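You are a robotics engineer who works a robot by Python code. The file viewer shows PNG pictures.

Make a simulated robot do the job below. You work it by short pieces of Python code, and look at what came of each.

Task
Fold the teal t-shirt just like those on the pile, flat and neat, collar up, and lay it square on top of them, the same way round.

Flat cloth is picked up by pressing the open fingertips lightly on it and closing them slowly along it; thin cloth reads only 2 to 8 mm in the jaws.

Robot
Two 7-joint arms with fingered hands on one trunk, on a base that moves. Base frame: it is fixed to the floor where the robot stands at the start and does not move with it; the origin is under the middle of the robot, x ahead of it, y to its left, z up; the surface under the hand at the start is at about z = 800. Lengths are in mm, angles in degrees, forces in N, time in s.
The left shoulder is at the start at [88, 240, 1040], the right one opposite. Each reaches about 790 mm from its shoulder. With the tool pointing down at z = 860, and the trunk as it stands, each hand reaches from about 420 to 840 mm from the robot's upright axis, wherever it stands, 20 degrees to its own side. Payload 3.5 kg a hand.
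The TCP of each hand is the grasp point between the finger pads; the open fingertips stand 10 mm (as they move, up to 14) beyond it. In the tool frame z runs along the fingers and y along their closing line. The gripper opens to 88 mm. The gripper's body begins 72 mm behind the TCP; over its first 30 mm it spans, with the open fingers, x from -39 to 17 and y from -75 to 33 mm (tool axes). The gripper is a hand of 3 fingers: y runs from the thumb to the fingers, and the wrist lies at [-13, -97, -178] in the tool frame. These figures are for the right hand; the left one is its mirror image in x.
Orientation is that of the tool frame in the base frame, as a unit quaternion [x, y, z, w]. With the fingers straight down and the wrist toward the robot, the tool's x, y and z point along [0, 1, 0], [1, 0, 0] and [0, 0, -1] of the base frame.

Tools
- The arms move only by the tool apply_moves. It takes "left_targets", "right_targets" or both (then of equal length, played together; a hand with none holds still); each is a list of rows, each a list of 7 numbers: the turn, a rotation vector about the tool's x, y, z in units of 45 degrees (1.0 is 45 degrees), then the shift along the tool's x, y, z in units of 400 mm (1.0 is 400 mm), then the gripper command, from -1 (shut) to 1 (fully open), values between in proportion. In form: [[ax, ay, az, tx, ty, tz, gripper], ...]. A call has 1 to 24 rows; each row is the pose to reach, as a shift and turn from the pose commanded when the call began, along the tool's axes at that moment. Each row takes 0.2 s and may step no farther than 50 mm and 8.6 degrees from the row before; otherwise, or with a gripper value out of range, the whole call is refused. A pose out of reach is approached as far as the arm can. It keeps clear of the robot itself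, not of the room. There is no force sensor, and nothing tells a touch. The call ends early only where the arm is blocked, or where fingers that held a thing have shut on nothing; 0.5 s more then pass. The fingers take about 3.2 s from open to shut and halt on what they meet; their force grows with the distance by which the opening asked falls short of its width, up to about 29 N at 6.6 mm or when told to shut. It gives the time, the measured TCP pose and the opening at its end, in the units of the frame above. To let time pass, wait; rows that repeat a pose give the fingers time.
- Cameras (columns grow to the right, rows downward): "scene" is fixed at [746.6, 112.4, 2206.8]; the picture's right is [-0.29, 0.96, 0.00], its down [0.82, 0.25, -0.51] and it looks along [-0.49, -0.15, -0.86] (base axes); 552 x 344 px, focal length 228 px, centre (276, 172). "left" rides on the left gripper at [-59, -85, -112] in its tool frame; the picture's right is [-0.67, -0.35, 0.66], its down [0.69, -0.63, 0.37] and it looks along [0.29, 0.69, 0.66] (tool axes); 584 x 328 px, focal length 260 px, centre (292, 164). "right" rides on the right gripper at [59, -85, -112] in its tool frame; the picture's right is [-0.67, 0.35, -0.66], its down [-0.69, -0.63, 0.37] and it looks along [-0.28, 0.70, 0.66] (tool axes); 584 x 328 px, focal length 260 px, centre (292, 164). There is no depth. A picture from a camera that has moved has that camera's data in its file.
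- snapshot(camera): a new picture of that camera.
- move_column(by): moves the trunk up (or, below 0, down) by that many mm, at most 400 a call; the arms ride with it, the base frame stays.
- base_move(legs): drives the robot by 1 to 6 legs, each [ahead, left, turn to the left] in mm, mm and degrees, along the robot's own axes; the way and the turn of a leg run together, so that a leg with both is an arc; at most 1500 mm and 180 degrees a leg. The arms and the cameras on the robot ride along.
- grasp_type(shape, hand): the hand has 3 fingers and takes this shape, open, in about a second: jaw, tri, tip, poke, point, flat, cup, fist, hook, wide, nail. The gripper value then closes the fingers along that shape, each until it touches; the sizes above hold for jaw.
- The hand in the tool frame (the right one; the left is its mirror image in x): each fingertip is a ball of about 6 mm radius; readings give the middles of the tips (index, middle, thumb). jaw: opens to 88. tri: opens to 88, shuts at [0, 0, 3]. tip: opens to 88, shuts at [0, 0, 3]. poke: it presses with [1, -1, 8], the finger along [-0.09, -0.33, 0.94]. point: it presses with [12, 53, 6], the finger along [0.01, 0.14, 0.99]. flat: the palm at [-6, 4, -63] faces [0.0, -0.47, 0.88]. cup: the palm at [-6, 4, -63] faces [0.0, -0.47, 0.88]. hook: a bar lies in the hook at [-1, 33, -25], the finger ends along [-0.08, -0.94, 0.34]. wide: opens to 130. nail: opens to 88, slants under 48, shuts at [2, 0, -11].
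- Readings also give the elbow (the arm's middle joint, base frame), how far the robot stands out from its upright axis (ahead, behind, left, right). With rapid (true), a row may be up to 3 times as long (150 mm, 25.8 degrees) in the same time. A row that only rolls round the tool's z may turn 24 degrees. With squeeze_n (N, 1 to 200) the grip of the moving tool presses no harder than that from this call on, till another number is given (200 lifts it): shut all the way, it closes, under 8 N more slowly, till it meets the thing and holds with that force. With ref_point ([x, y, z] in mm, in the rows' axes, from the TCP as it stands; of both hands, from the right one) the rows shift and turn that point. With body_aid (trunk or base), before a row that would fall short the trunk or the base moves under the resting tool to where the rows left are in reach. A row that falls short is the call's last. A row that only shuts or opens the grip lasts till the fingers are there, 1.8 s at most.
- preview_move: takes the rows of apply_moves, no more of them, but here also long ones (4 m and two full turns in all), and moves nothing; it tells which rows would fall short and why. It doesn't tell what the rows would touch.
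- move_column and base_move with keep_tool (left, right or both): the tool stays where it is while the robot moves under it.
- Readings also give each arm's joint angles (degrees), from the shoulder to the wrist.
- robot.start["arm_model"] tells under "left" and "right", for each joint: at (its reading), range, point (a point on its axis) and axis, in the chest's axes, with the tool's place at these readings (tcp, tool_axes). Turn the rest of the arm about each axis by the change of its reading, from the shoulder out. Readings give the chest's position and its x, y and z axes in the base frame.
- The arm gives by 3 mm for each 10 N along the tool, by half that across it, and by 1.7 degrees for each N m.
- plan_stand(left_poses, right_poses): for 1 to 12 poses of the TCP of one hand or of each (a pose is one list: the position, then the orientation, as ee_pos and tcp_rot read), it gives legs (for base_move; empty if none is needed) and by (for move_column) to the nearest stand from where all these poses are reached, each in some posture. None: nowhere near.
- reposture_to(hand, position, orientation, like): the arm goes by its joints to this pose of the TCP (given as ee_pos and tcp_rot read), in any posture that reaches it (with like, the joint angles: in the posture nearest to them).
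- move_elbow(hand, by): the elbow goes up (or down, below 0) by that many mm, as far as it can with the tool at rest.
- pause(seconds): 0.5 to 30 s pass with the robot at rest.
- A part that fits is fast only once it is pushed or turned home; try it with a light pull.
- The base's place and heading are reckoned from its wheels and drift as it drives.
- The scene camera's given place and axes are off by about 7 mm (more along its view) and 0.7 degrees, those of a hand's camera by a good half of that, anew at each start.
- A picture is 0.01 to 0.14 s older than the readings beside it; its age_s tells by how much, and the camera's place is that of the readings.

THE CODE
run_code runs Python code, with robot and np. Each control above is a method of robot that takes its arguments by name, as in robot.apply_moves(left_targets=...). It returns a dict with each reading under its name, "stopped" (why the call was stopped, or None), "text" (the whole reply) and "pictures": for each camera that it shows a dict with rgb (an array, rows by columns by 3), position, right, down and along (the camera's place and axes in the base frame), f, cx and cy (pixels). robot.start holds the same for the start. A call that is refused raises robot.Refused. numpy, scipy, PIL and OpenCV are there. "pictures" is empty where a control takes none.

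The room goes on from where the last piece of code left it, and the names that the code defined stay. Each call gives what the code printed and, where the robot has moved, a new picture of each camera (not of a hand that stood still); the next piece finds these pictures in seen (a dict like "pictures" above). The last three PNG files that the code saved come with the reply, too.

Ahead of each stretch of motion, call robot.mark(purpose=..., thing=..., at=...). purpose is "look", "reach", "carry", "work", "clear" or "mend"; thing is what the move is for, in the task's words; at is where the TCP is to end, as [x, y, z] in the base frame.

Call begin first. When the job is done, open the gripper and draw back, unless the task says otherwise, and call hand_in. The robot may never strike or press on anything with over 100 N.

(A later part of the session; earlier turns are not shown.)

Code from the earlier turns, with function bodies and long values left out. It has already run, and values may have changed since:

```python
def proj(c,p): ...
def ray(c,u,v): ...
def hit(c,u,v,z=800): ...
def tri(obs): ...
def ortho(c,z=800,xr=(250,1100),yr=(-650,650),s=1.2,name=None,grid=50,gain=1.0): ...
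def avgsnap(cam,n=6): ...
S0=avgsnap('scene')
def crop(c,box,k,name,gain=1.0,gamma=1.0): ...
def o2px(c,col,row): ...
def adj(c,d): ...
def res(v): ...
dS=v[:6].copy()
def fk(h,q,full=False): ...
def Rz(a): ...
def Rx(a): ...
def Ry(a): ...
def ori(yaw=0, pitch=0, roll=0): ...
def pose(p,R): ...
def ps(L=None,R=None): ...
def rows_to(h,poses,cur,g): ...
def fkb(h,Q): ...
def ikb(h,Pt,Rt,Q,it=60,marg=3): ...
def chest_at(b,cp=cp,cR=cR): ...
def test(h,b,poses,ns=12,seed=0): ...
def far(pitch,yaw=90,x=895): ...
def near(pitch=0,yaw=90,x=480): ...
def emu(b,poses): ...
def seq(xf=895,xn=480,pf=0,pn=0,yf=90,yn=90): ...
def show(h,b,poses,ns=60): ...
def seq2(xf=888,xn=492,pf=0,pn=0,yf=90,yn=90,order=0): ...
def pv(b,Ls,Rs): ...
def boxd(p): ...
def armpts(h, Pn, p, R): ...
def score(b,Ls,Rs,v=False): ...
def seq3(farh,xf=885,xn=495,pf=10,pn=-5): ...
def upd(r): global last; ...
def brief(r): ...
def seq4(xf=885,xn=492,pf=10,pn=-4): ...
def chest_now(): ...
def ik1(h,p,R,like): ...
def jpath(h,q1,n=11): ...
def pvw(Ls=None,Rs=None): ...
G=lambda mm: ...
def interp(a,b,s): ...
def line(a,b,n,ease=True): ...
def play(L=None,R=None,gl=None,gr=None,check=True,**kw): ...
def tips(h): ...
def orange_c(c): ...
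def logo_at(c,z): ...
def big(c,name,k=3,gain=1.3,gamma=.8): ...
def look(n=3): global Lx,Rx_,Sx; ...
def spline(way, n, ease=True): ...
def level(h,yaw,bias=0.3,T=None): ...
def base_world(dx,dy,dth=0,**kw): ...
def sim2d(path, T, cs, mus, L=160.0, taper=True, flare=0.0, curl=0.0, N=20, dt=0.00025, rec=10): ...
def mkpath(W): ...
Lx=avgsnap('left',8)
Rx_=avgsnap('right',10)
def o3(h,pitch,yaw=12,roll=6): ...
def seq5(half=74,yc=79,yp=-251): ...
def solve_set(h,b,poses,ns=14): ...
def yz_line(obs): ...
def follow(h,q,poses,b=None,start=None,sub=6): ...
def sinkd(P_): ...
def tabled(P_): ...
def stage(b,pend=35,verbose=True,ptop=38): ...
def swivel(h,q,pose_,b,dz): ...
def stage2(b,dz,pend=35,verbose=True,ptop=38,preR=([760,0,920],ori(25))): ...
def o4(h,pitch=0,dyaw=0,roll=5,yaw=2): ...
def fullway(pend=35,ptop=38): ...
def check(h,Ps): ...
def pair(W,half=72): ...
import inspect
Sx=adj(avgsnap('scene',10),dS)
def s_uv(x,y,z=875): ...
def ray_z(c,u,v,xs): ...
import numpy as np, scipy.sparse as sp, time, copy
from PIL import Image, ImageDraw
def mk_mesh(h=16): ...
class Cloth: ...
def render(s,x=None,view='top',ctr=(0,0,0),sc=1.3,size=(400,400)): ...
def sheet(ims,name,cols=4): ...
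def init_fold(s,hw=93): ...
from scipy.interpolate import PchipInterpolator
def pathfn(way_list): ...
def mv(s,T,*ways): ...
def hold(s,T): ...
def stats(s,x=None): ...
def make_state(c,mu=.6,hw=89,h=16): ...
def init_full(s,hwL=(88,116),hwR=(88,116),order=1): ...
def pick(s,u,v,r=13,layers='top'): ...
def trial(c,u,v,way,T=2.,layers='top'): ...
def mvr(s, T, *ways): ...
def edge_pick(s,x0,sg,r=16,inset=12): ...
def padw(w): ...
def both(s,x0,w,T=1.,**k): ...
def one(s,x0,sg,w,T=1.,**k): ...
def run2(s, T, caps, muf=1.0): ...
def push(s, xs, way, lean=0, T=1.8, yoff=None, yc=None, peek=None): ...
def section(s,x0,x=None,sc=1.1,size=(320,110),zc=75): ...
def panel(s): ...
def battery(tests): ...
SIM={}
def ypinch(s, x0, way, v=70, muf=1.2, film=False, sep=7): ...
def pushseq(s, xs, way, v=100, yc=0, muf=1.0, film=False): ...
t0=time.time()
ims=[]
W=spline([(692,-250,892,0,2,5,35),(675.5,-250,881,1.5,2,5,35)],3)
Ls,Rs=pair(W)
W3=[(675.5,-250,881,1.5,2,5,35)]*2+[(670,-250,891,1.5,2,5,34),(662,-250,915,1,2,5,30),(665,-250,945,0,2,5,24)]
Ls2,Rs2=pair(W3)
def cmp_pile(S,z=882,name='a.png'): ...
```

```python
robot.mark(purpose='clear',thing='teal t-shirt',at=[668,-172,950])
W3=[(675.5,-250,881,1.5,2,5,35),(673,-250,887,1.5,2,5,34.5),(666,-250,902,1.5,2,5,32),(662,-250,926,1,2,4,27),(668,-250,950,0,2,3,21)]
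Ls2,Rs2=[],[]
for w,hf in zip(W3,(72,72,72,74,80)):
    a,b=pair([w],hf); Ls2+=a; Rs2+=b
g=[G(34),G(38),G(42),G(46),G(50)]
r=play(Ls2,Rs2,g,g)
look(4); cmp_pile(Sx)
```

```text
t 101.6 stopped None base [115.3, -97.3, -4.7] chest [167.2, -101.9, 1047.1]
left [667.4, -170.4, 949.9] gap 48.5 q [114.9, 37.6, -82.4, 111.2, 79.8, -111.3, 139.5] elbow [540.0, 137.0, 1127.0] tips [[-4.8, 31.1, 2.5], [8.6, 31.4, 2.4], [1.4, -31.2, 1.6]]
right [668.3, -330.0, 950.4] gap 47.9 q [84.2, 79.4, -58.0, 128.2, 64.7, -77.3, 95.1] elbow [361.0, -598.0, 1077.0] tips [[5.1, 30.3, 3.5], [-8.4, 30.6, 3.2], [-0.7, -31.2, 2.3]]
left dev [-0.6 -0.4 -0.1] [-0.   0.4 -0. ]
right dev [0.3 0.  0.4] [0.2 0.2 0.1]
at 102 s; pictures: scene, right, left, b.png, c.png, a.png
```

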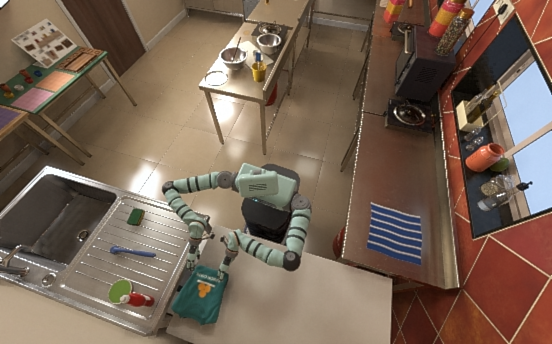

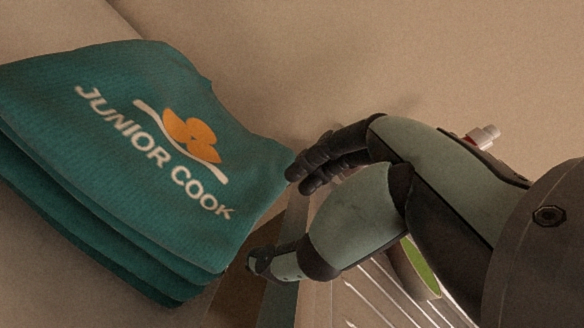

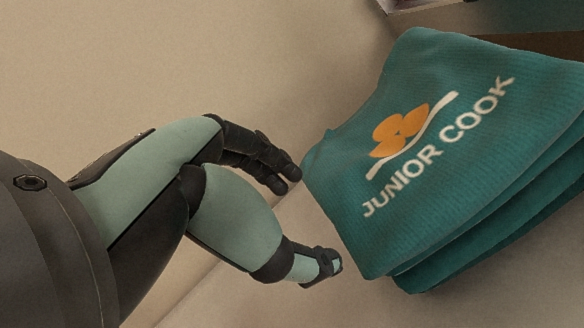

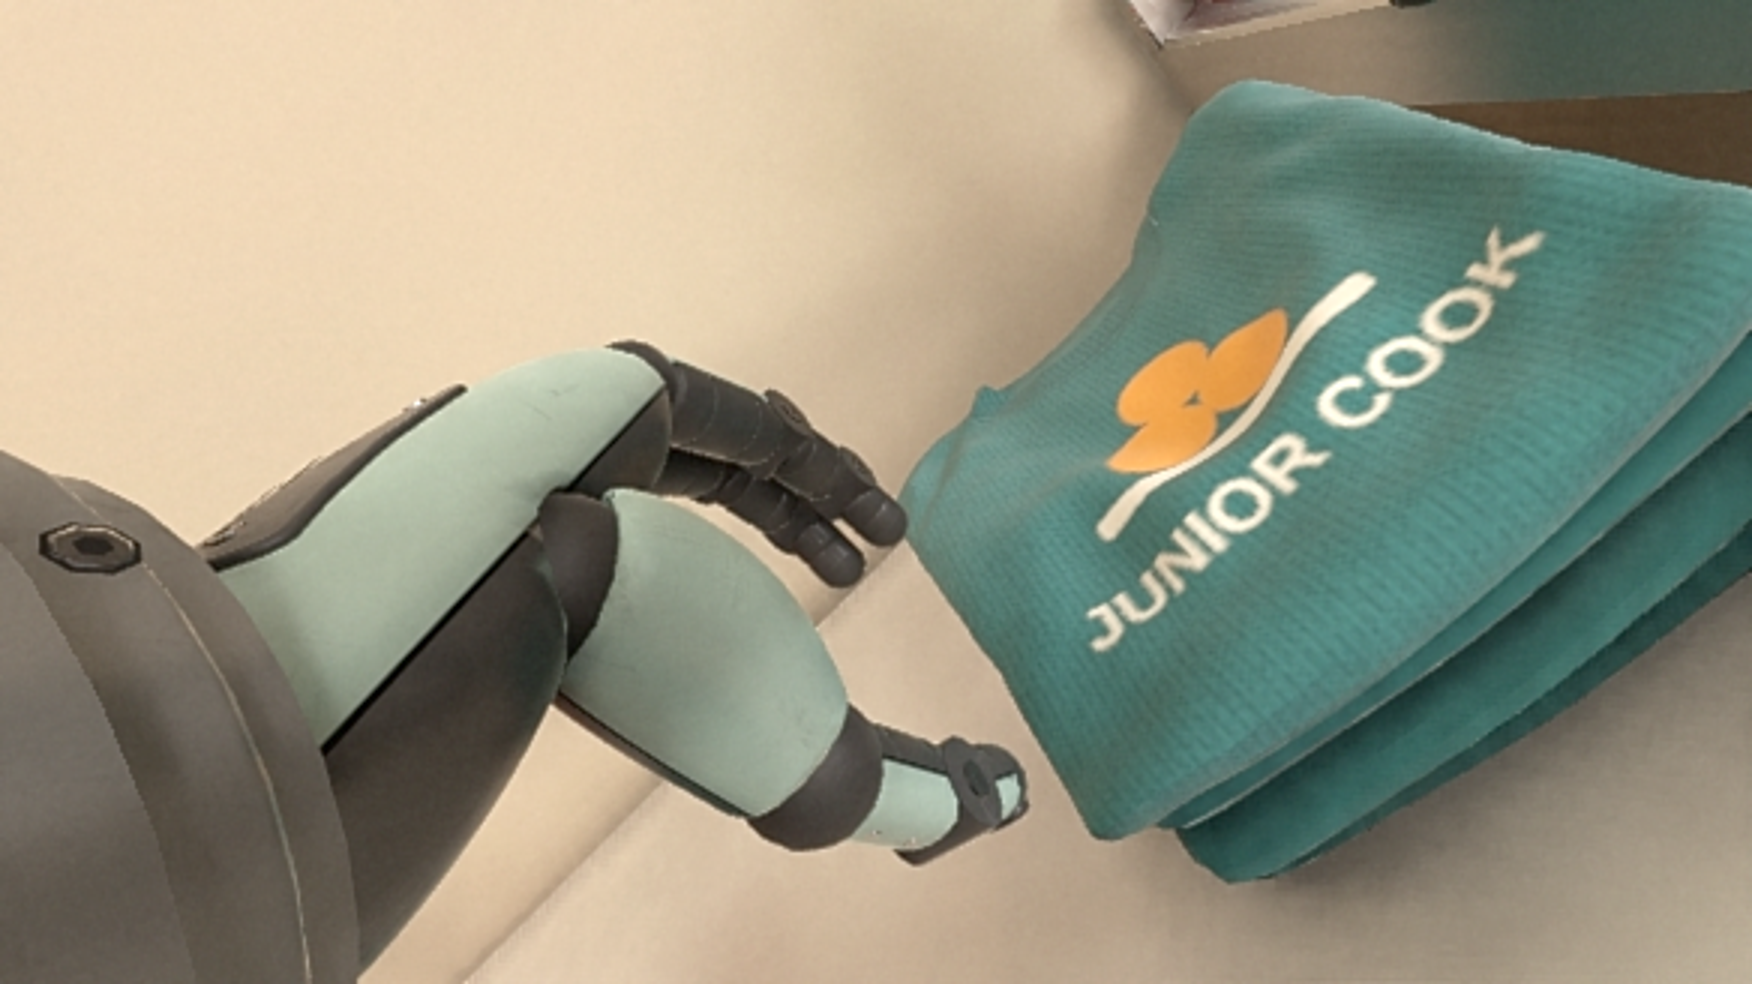

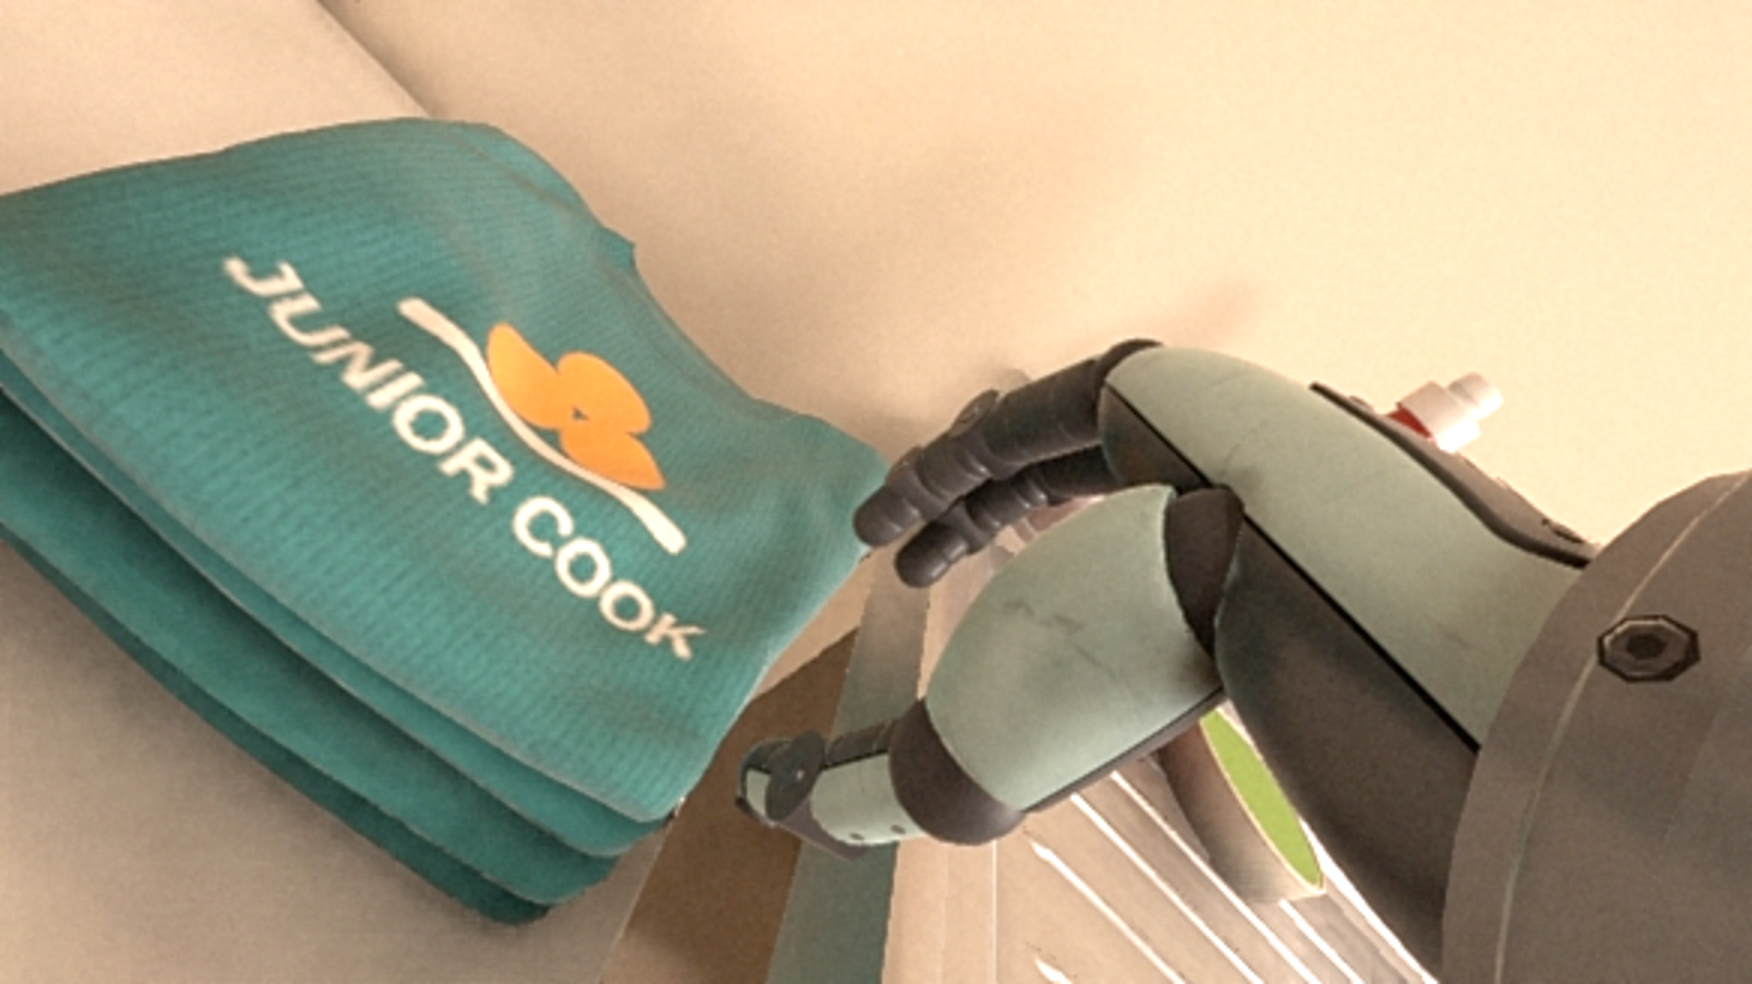

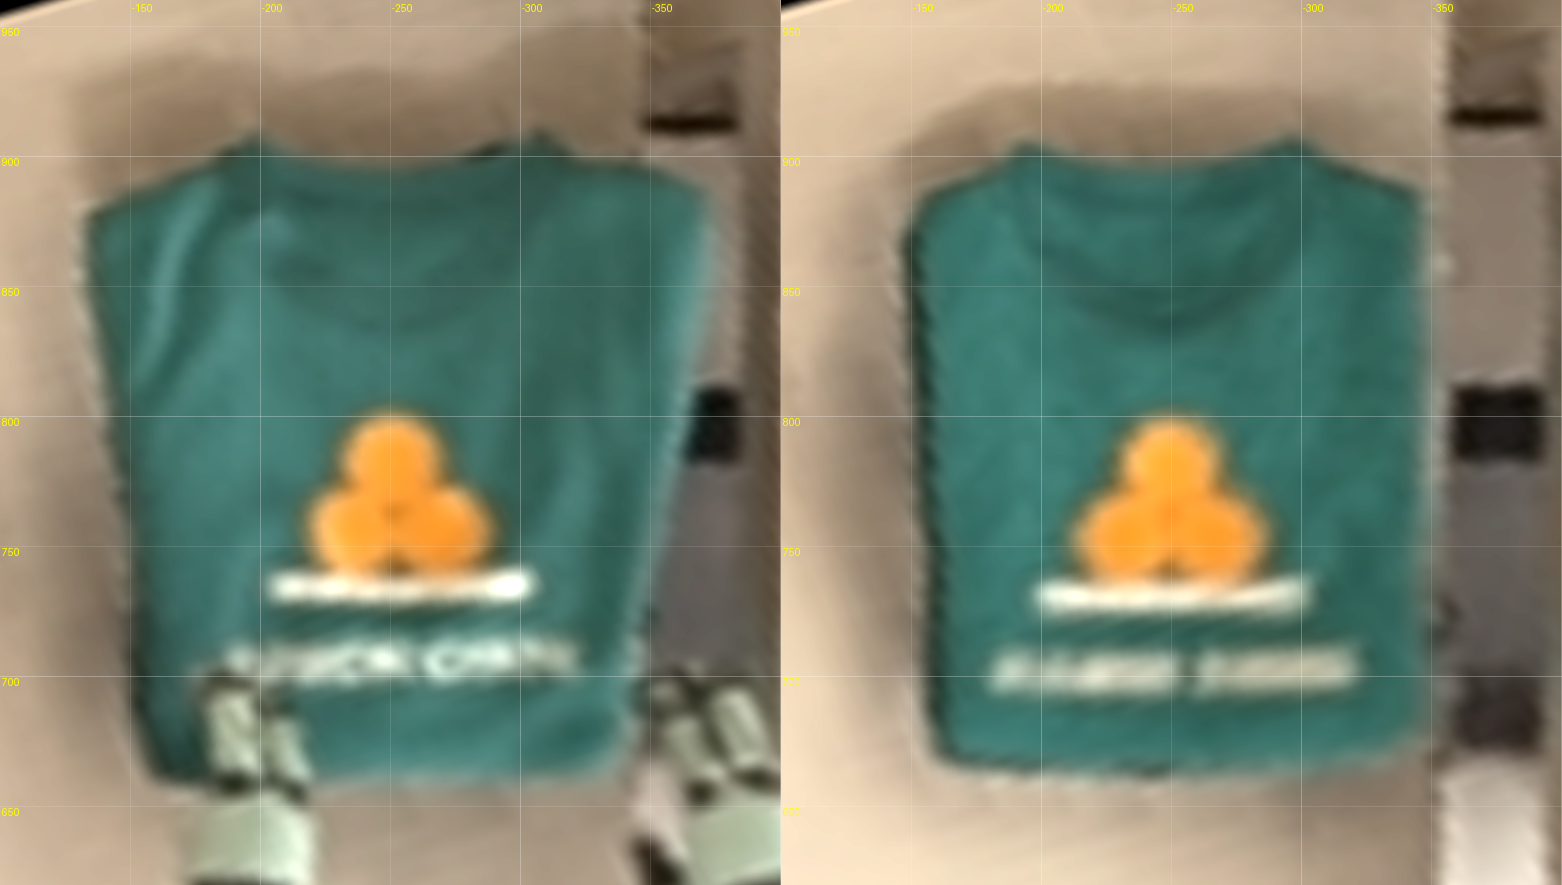

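```python
S1,L1_,R1_=Sx,Lx,Rx_
def suv(x,y,z=882): u=proj(Sx,np.array([[x,y,z]],float))[0][0]; return (Sx,u[0],u[1])
pts={'barL':((1103,535),(403,305),(734,-203)),'barR':((1370,278),(680,548),(736,-306)),'logo hole':((1193,402),(580,414),(763,-252)),
 'J':((1095,645),(228,262),None),'K':((1543,235),(690,657),None),'collar tipL':((983,386),(635,243),(908,-198))}
for k,(l,r_,s_) in pts.items():
    o=[(Lx,l[0]/3,l[1]/3),(Rx_,r_[0]/3,r_[1]/3)]
    print(k,tri(o)[0].round(),np.round(tri(o)[1],1), None if s_ is None else (tri(o+[suv(*s_)])[0].round(),np.round(tri(o+[suv(*s_)])[1],1)))
# sink rim lines seen by the right camera, cut with planes y=const
print(Rx_['position'])
for nm,p in {'apron bottom':(885,975),'apron bottom2':(895,860),'mid':(945,975),'top':(995,975),'cab line':(765,980),'table edge':(600,980)}.items():
    d=ray(Rx_,p[0]/3,p[1]/3); print(nm,[(Rx_['position']+d*(y-Rx_['position'][1])/d[1]).round() for y in(-365,-395,-402,-410)])
ortho(Sx,z=895,xr=(700,960),yr=(-520,-320),s=4,name='a.png',gain=1.3,grid=10)
crop(Lx,(340,0,584,120),7,'b.png',gain=1.3)
```

```text
barL [ 736. -206.  885.] [0.4 0.4] (array([ 735., -205.,  885.]), array([1.3, 1.8, 3. ]))
barR [ 742. -305.  884.] [1.3 1.3] (array([ 736., -304.,  888.]), array([1.7, 1.5, 0.5]))
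logo hole [ 769. -254.  876.] [1.3 1.3] (array([ 763., -254.,  879.]), array([1.2, 2. , 1. ]))
J [ 701. -187.  888.] [0.3 0.3] None
K [ 709. -325.  883.] [1.2 1.2] None
collar tipL [ 884. -209.  883.] [1.1 1.1] (array([ 910., -204.,  872.]), array([3.9, 1.7, 3.3]))
[ 545.3 -280.2 1026.6]
apron bottom [array([ 627., -365.,  934.]), array([ 656., -395.,  902.]), array([ 662., -402.,  894.]), array([ 670., -410.,  885.])]
apron bottom2 [array([ 650., -365.,  933.]), array([ 687., -395.,  900.]), array([ 695., -402.,  892.]), array([ 705., -410.,  884.])]
mid [array([ 622., -365.,  948.]), array([ 649., -395.,  920.]), array([ 656., -402.,  913.]), array([ 663., -410.,  906.])]
top [array([ 619., -365.,  957.]), array([ 645., -395.,  933.]), array([ 651., -402.,  927.]), array([ 658., -410.,  921.])]
cab line [array([ 638., -365.,  901.]), array([ 670., -395.,  857.]), array([ 678., -402.,  846.]), array([ 687., -410.,  834.])]
table edge [array([ 663., -365.,  828.]), array([ 705., -395.,  758.]), array([ 715., -402.,  741.]), array([ 726., -410.,  723.])]
at 102 s; pictures: a.png, b.png
```

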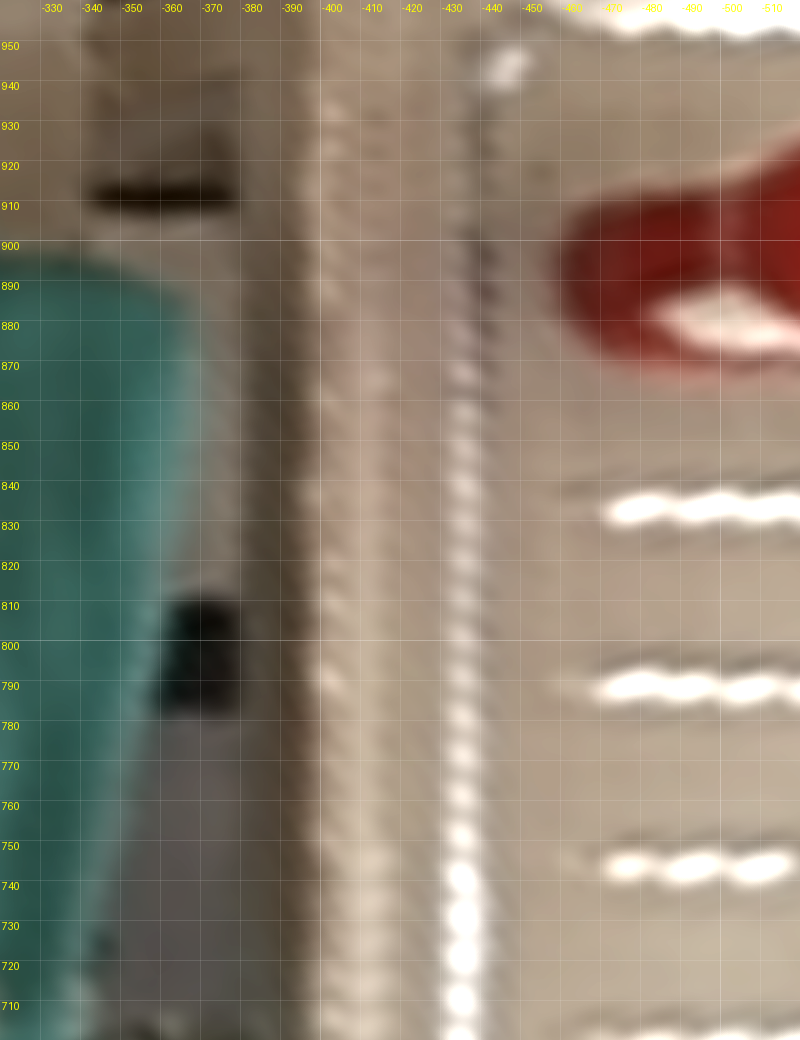

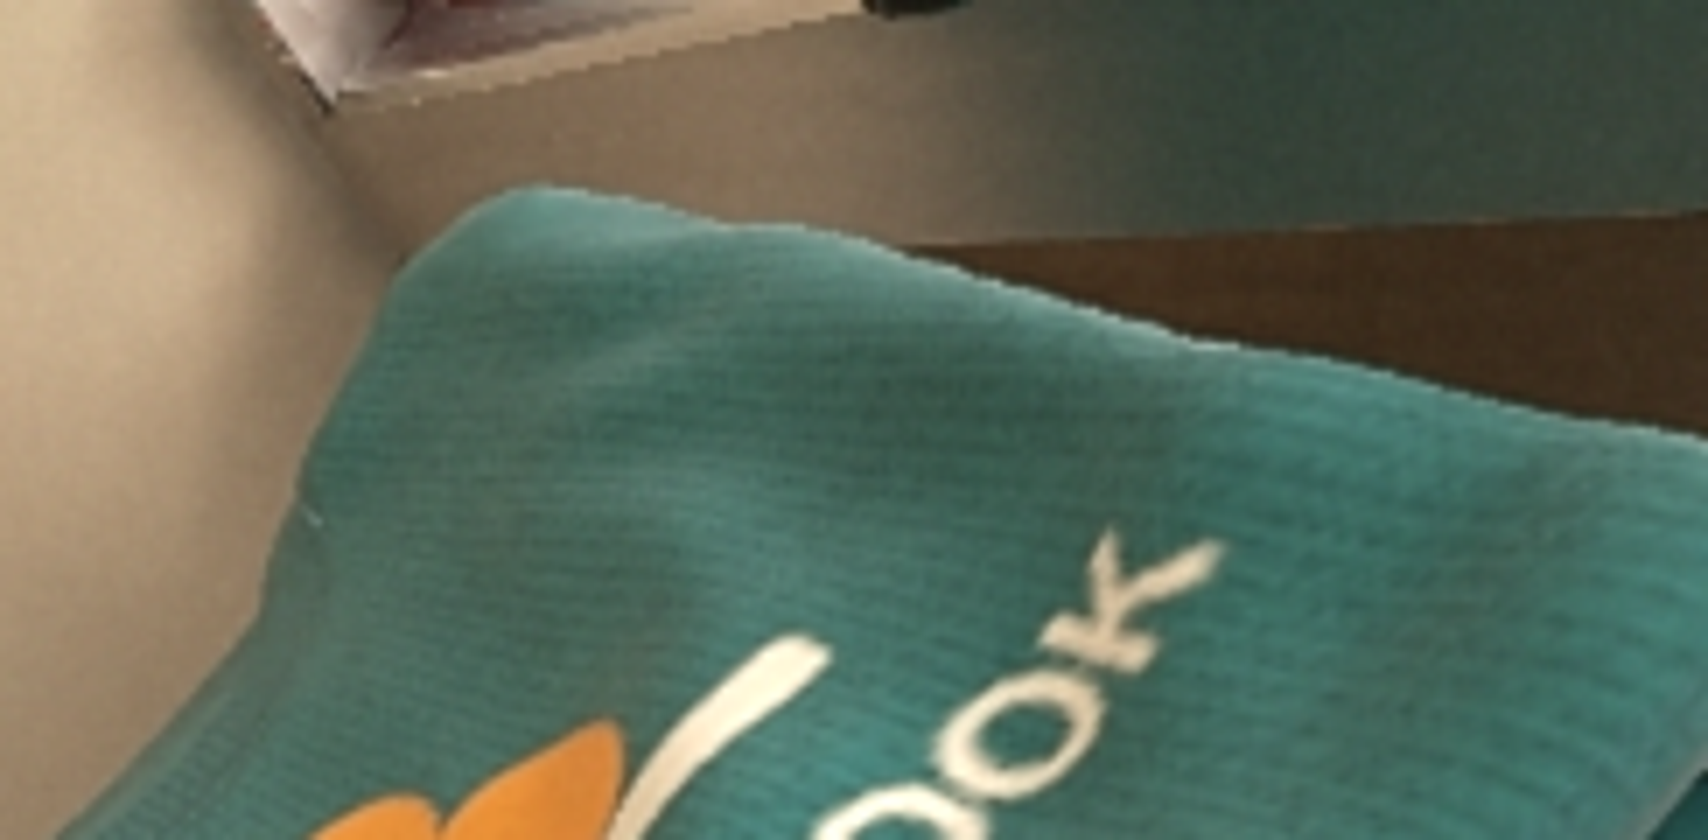

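```python
SIM={}
for key,c,mu,order in(('A',30,.5,1),('B',30,.9,-1)):
    s=Cloth(c=c,mu=mu,mug=.9,th=4.5); init_full(s,(90,118),(90,121),order); s.drag=25; s.run(.6); s.drag=3; s.run(.4); SIM[key]=(s,s.snap()); print(key,stats(s))
t0=time.time(); ims=[]
for c in SIM:
    for name,xs,ye,dx,zz in(('near',[-60,10],68,0,12),('mid',[-40,28],68,0,12),('mid fwd',[-50,15],68,20,12),('far',[-10,55],68,0,12),('mid hi',[-40,28],60,0,17),('mid shallow',[-40,28],82,0,12)):
        s,st=SIM[c]; s.load(st)
        pushseq(s,xs,[(0,130,3,0),(0,108,5,0),(dx*.4,90,zz-1,0),(dx,ye,zz,0),(dx,100,zz+1,0),(dx,125,25,0)],v=120); print(c,name,stats(s))
        ims.append(panel(s))
sheet(ims,'a.png',6); print(time.time()-t0)
```

```text
A x -139..106 y [(95, -96), (97, -106), (103, -113), (113, -125)] W 239 zmax 39 z95 33
B x -138..105 y [(96, -95), (103, -102), (109, -107), (119, -119)] W 239 zmax 39 z95 33
A near x -137..111 y [(96, -94), (100, -96), (107, -96), (115, -99)] W 215 zmax 38 z95 34
A mid x -138..108 y [(96, -95), (100, -96), (107, -101), (112, -105)] W 217 zmax 38 z95 33
A mid fwd x -135..115 y [(96, -94), (98, -96), (108, -96), (116, -101)] W 218 zmax 38 z95 33
A far x -139..104 y [(95, -95), (99, -96), (106, -102), (109, -107)] W 217 zmax 39 z95 34
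A mid hi x -138..107 y [(96, -95), (100, -96), (106, -99), (112, -105)] W 218 zmax 38 z95 33
A mid shallow x -137..108 y [(95, -96), (100, -97), (106, -105), (110, -112)] W 223 zmax 39 z95 33
B near x -138..105 y [(95, -96), (96, -103), (102, -109), (106, -118)] W 225 zmax 38 z95 33
B mid x -138..105 y [(95, -96), (96, -103), (100, -111), (104, -119)] W 223 zmax 38 z95 33
B mid fwd x -136..109 y [(95, -96), (96, -103), (100, -109), (103, -117)] W 221 zmax 38 z95 33
B far x -141..100 y [(96, -96), (97, -102), (105, -108), (108, -117)] W 226 zmax 39 z95 33
B mid hi x -139..105 y [(95, -96), (96, -104), (97, -112), (101, -119)] W 221 zmax 38 z95 33
B mid shallow x -138..105 y [(96, -96), (99, -102), (105, -107), (111, -118)] W 230 zmax 39 z95 33
56.28642964363098
at 102 s; pictures: a.png
```

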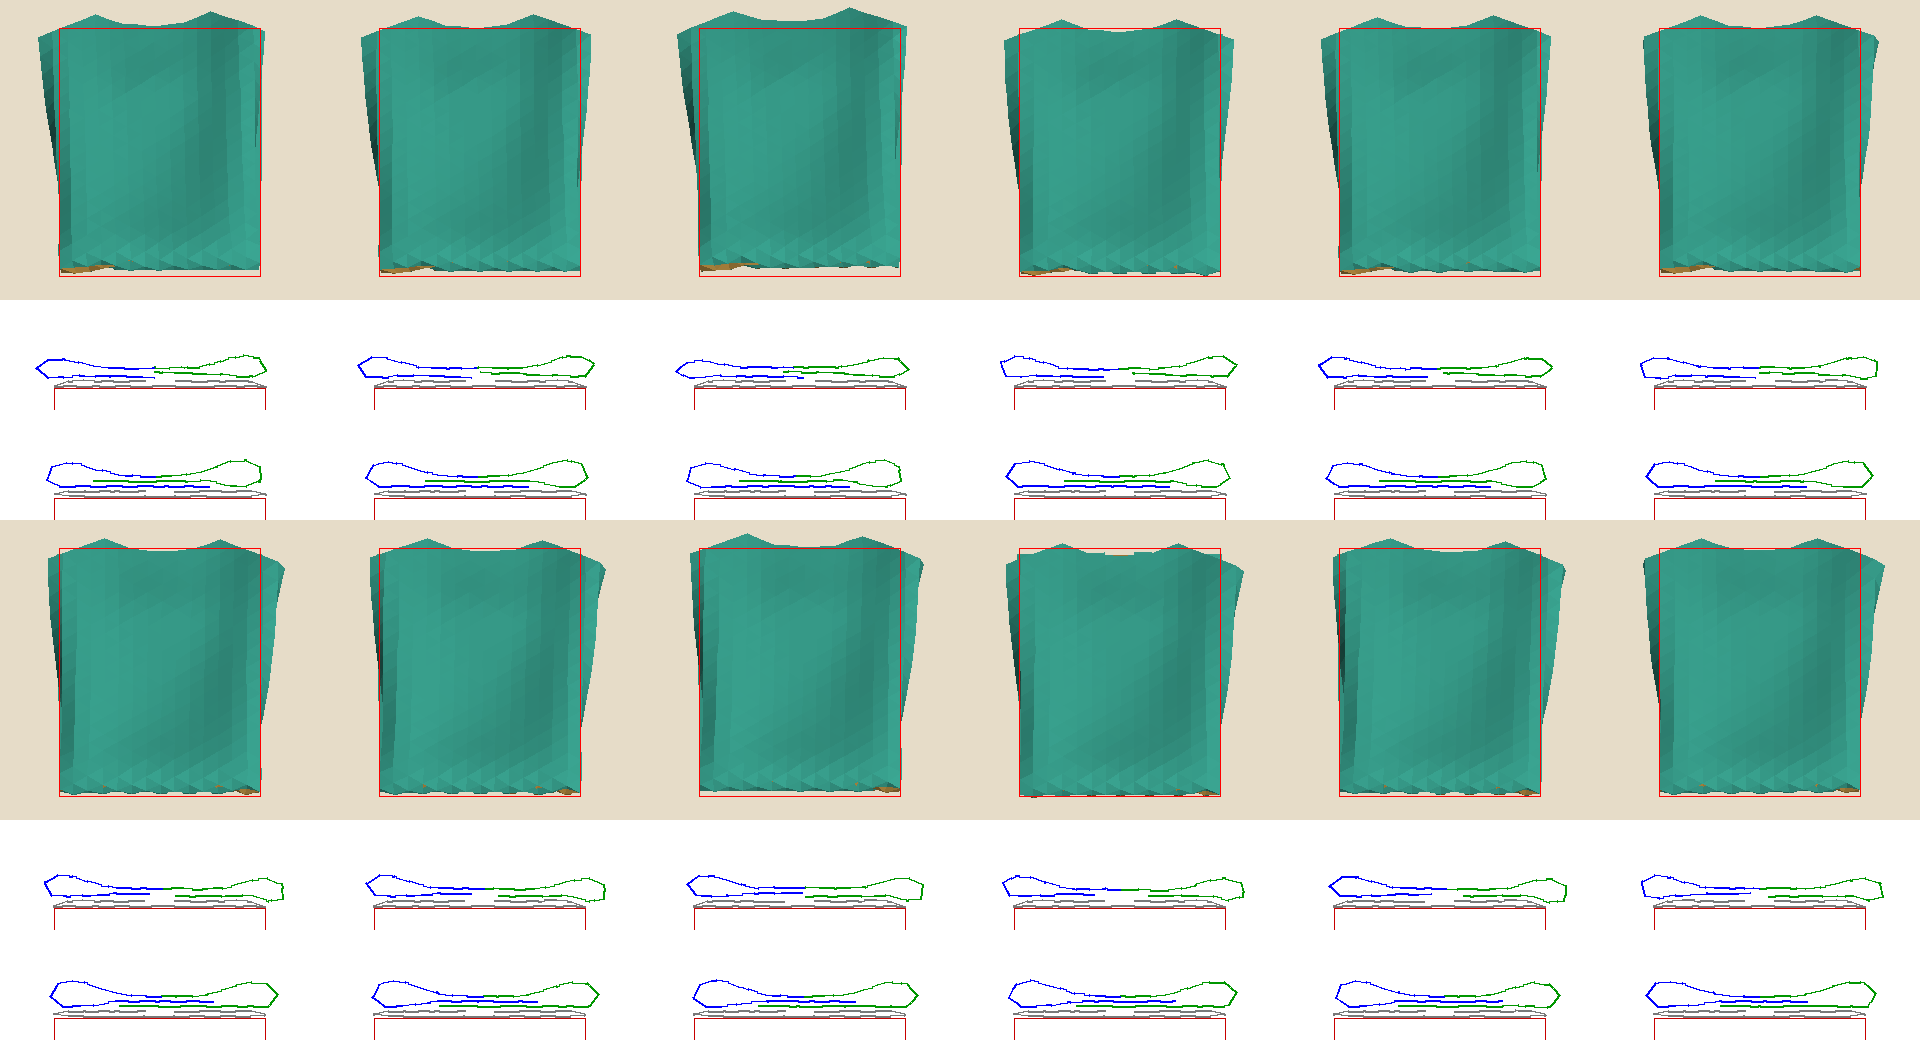

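```python
YC=-250
def side(h,x,d,z,pitch=0,roll=0,yaw=0):
    s=1 if h=='left' else -1
    return (np.array([x,YC+s*d,z],float),o3(h,pitch,yaw,roll))
def sides(W,dl=0): return [side('left',w[0],w[1]+dl,*w[2:]) for w in W],[side('right',*w) for w in W]
way=np.array([(668,80,950,21,2,3),(725,108,948,9,-1,1),(762,122,912,0,-4,0)],float)
F=PchipInterpolator([0,.55,1],way); ss=np.arange(1,6)/5; Wa=F(.5*ss+.5*(3*ss**2-2*ss**3))
La,Ra=sides(Wa)
for i in range(len(La)): La[i]=(La[i][0]+[0,5*(i+1)/5,0],La[i][1])
Wp=[(764,123,890,0,-4,0),(764,123,870,0,-4,0),(765,110,873,0,-3,2),(768,90,873,0,-1,5),(772,72,874,0,0,8)]
Lp,Rp=sides(Wp)
check('right',Ra+Rp); check('left',La+Lp); print(pvw(La+Lp,Ra+Rp))
```

```text
right [ 685. -339.  950.] [ 86.  77. -59. 122.  69. -77.  90.] e 0.0 elbow [ 373. -593. 1075.] sink 82.0 table 228.0
right [ 708. -351.  949.] [ 89.  74. -60. 113.  77. -78.  83.] e 0.0 elbow [ 388. -582. 1078.] sink 74.0 table 228.0
right [ 732. -361.  946.] [ 92.  70. -62. 103.  84. -81.  76.] e 0.0 elbow [ 406. -567. 1079.] sink 66.0 table 226.0
right [ 750. -368.  929.] [ 93.  66. -63.  94.  87. -82.  71.] e 0.0 elbow [ 422. -552. 1073.] sink 46.0 table 220.0
right [ 762. -372.  912.] [ 93.  62. -65.  88.  88. -83.  68.] e 0.0 elbow [ 434. -541. 1066.] sink 29.0 table 214.0
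right [ 764. -373.  890.] [ 91.  62. -65.  88.  85. -80.  68.] e 0.0 elbow [ 434. -541. 1056.] sink 12.0 table 205.0
right [ 764. -373.  870.] [ 89.  61. -66.  88.  82. -78.  68.] e 0.0 elbow [ 434. -541. 1046.] sink 4.0 table 196.0
right [ 765. -360.  873.] [ 89.  60. -65.  88.  83. -77.  67.] e 0.0 elbow [ 437. -537. 1046.] sink 18.0 table 196.0
right [ 768. -340.  873.] [ 89.  58. -64.  87.  85. -75.  64.] e 0.0 elbow [ 443. -530. 1042.] sink 38.0 table 192.0
right [ 772. -322.  874.] [ 89.  56. -64.  85.  85. -74.  61.] e 0.0 elbow [ 449. -522. 1040.] sink 56.0 table 190.0
left [ 685. -160.  950.] [ 113.   39.  -81.  107.   80. -107.  132.] e 0.0 elbow [ 541.  146. 1121.] sink 200.0 table 238.0
left [ 708. -147.  949.] [ 112.   40.  -79.  101.   83. -103.  124.] e 0.0 elbow [ 541.  153. 1118.] sink 212.0 table 237.0
left [ 732. -136.  946.] [ 111.   40.  -78.   93.   87. -100.  115.] e 0.0 elbow [ 542.  152. 1114.] sink 221.0 table 235.0
left [ 750. -128.  929.] [110.  38. -77.  85.  89. -98. 108.] e 0.0 elbow [ 545.  146. 1103.] sink 219.0 table 230.0
left [ 762. -123.  912.] [108.  36. -77.  80.  90. -97. 103.] e 0.0 elbow [ 546.  139. 1093.] sink 213.0 table 225.0
left [ 764. -127.  890.] [106.  35. -78.  79.  88. -95. 103.] e 0.0 elbow [ 548.  134. 1080.] sink 200.0 table 219.0
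left [ 764. -127.  870.] [105.  34. -79.  79.  85. -93. 103.] e 0.0 elbow [ 548.  134. 1070.] sink 192.0 table 200.0
left [ 765. -140.  873.] [105.  33. -78.  77.  85. -92. 101.] e 0.0 elbow [ 549.  127. 1069.] sink 186.0 table 203.0
left [ 768. -160.  873.] [104.  31. -77.  74.  83. -88.  97.] e 0.0 elbow [ 549.  117. 1064.] sink 176.0 table 203.0
left [ 772. -178.  874.] [104.  28. -76.  71.  83. -85.  92.] e 0.0 elbow [ 548.  104. 1060.] sink 167.0 table 204.0
['every row is in reach']
at 102 s; pictures: scene
```

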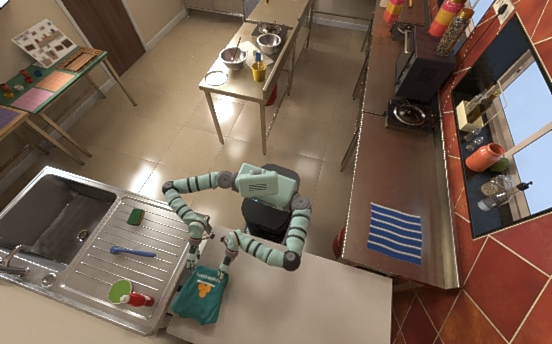

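```python
robot.mark(purpose='reach',thing="teal t-shirt's spread sides",at=[762,-123,912])
r=play(La,Ra,G(56),G(56))
look(4); cmp_pile(Sx)
```

```text
t 103.3 stopped None base [115.3, -97.3, -4.7] chest [167.3, -102.0, 1047.2]
left [760.9, -123.0, 912.0] gap 53.2 q [108.6, 36.6, -77.3, 81.0, 90.9, -98.2, 103.9] elbow [545.0, 142.0, 1095.0] tips [[-5.6, 33.7, 3.1], [8.7, 33.3, 2.8], [-0.1, -33.6, 2.0]]
right [761.7, -372.1, 911.8] gap 53.8 q [92.6, 63.1, -63.9, 89.5, 88.2, -83.1, 68.7] elbow [430.0, -542.1, 1068.0] tips [[4.7, 34.0, 3.0], [-8.8, 33.2, 2.9], [-0.8, -34.6, 2.6]]
left dev [-1.1  0.   0. ] [0.2 0.  0. ]
right dev [-0.3 -0.1 -0.2] [ 0.1  0.2 -0. ]
at 103 s; pictures: scene, right, left, b.png, c.png, a.png
```

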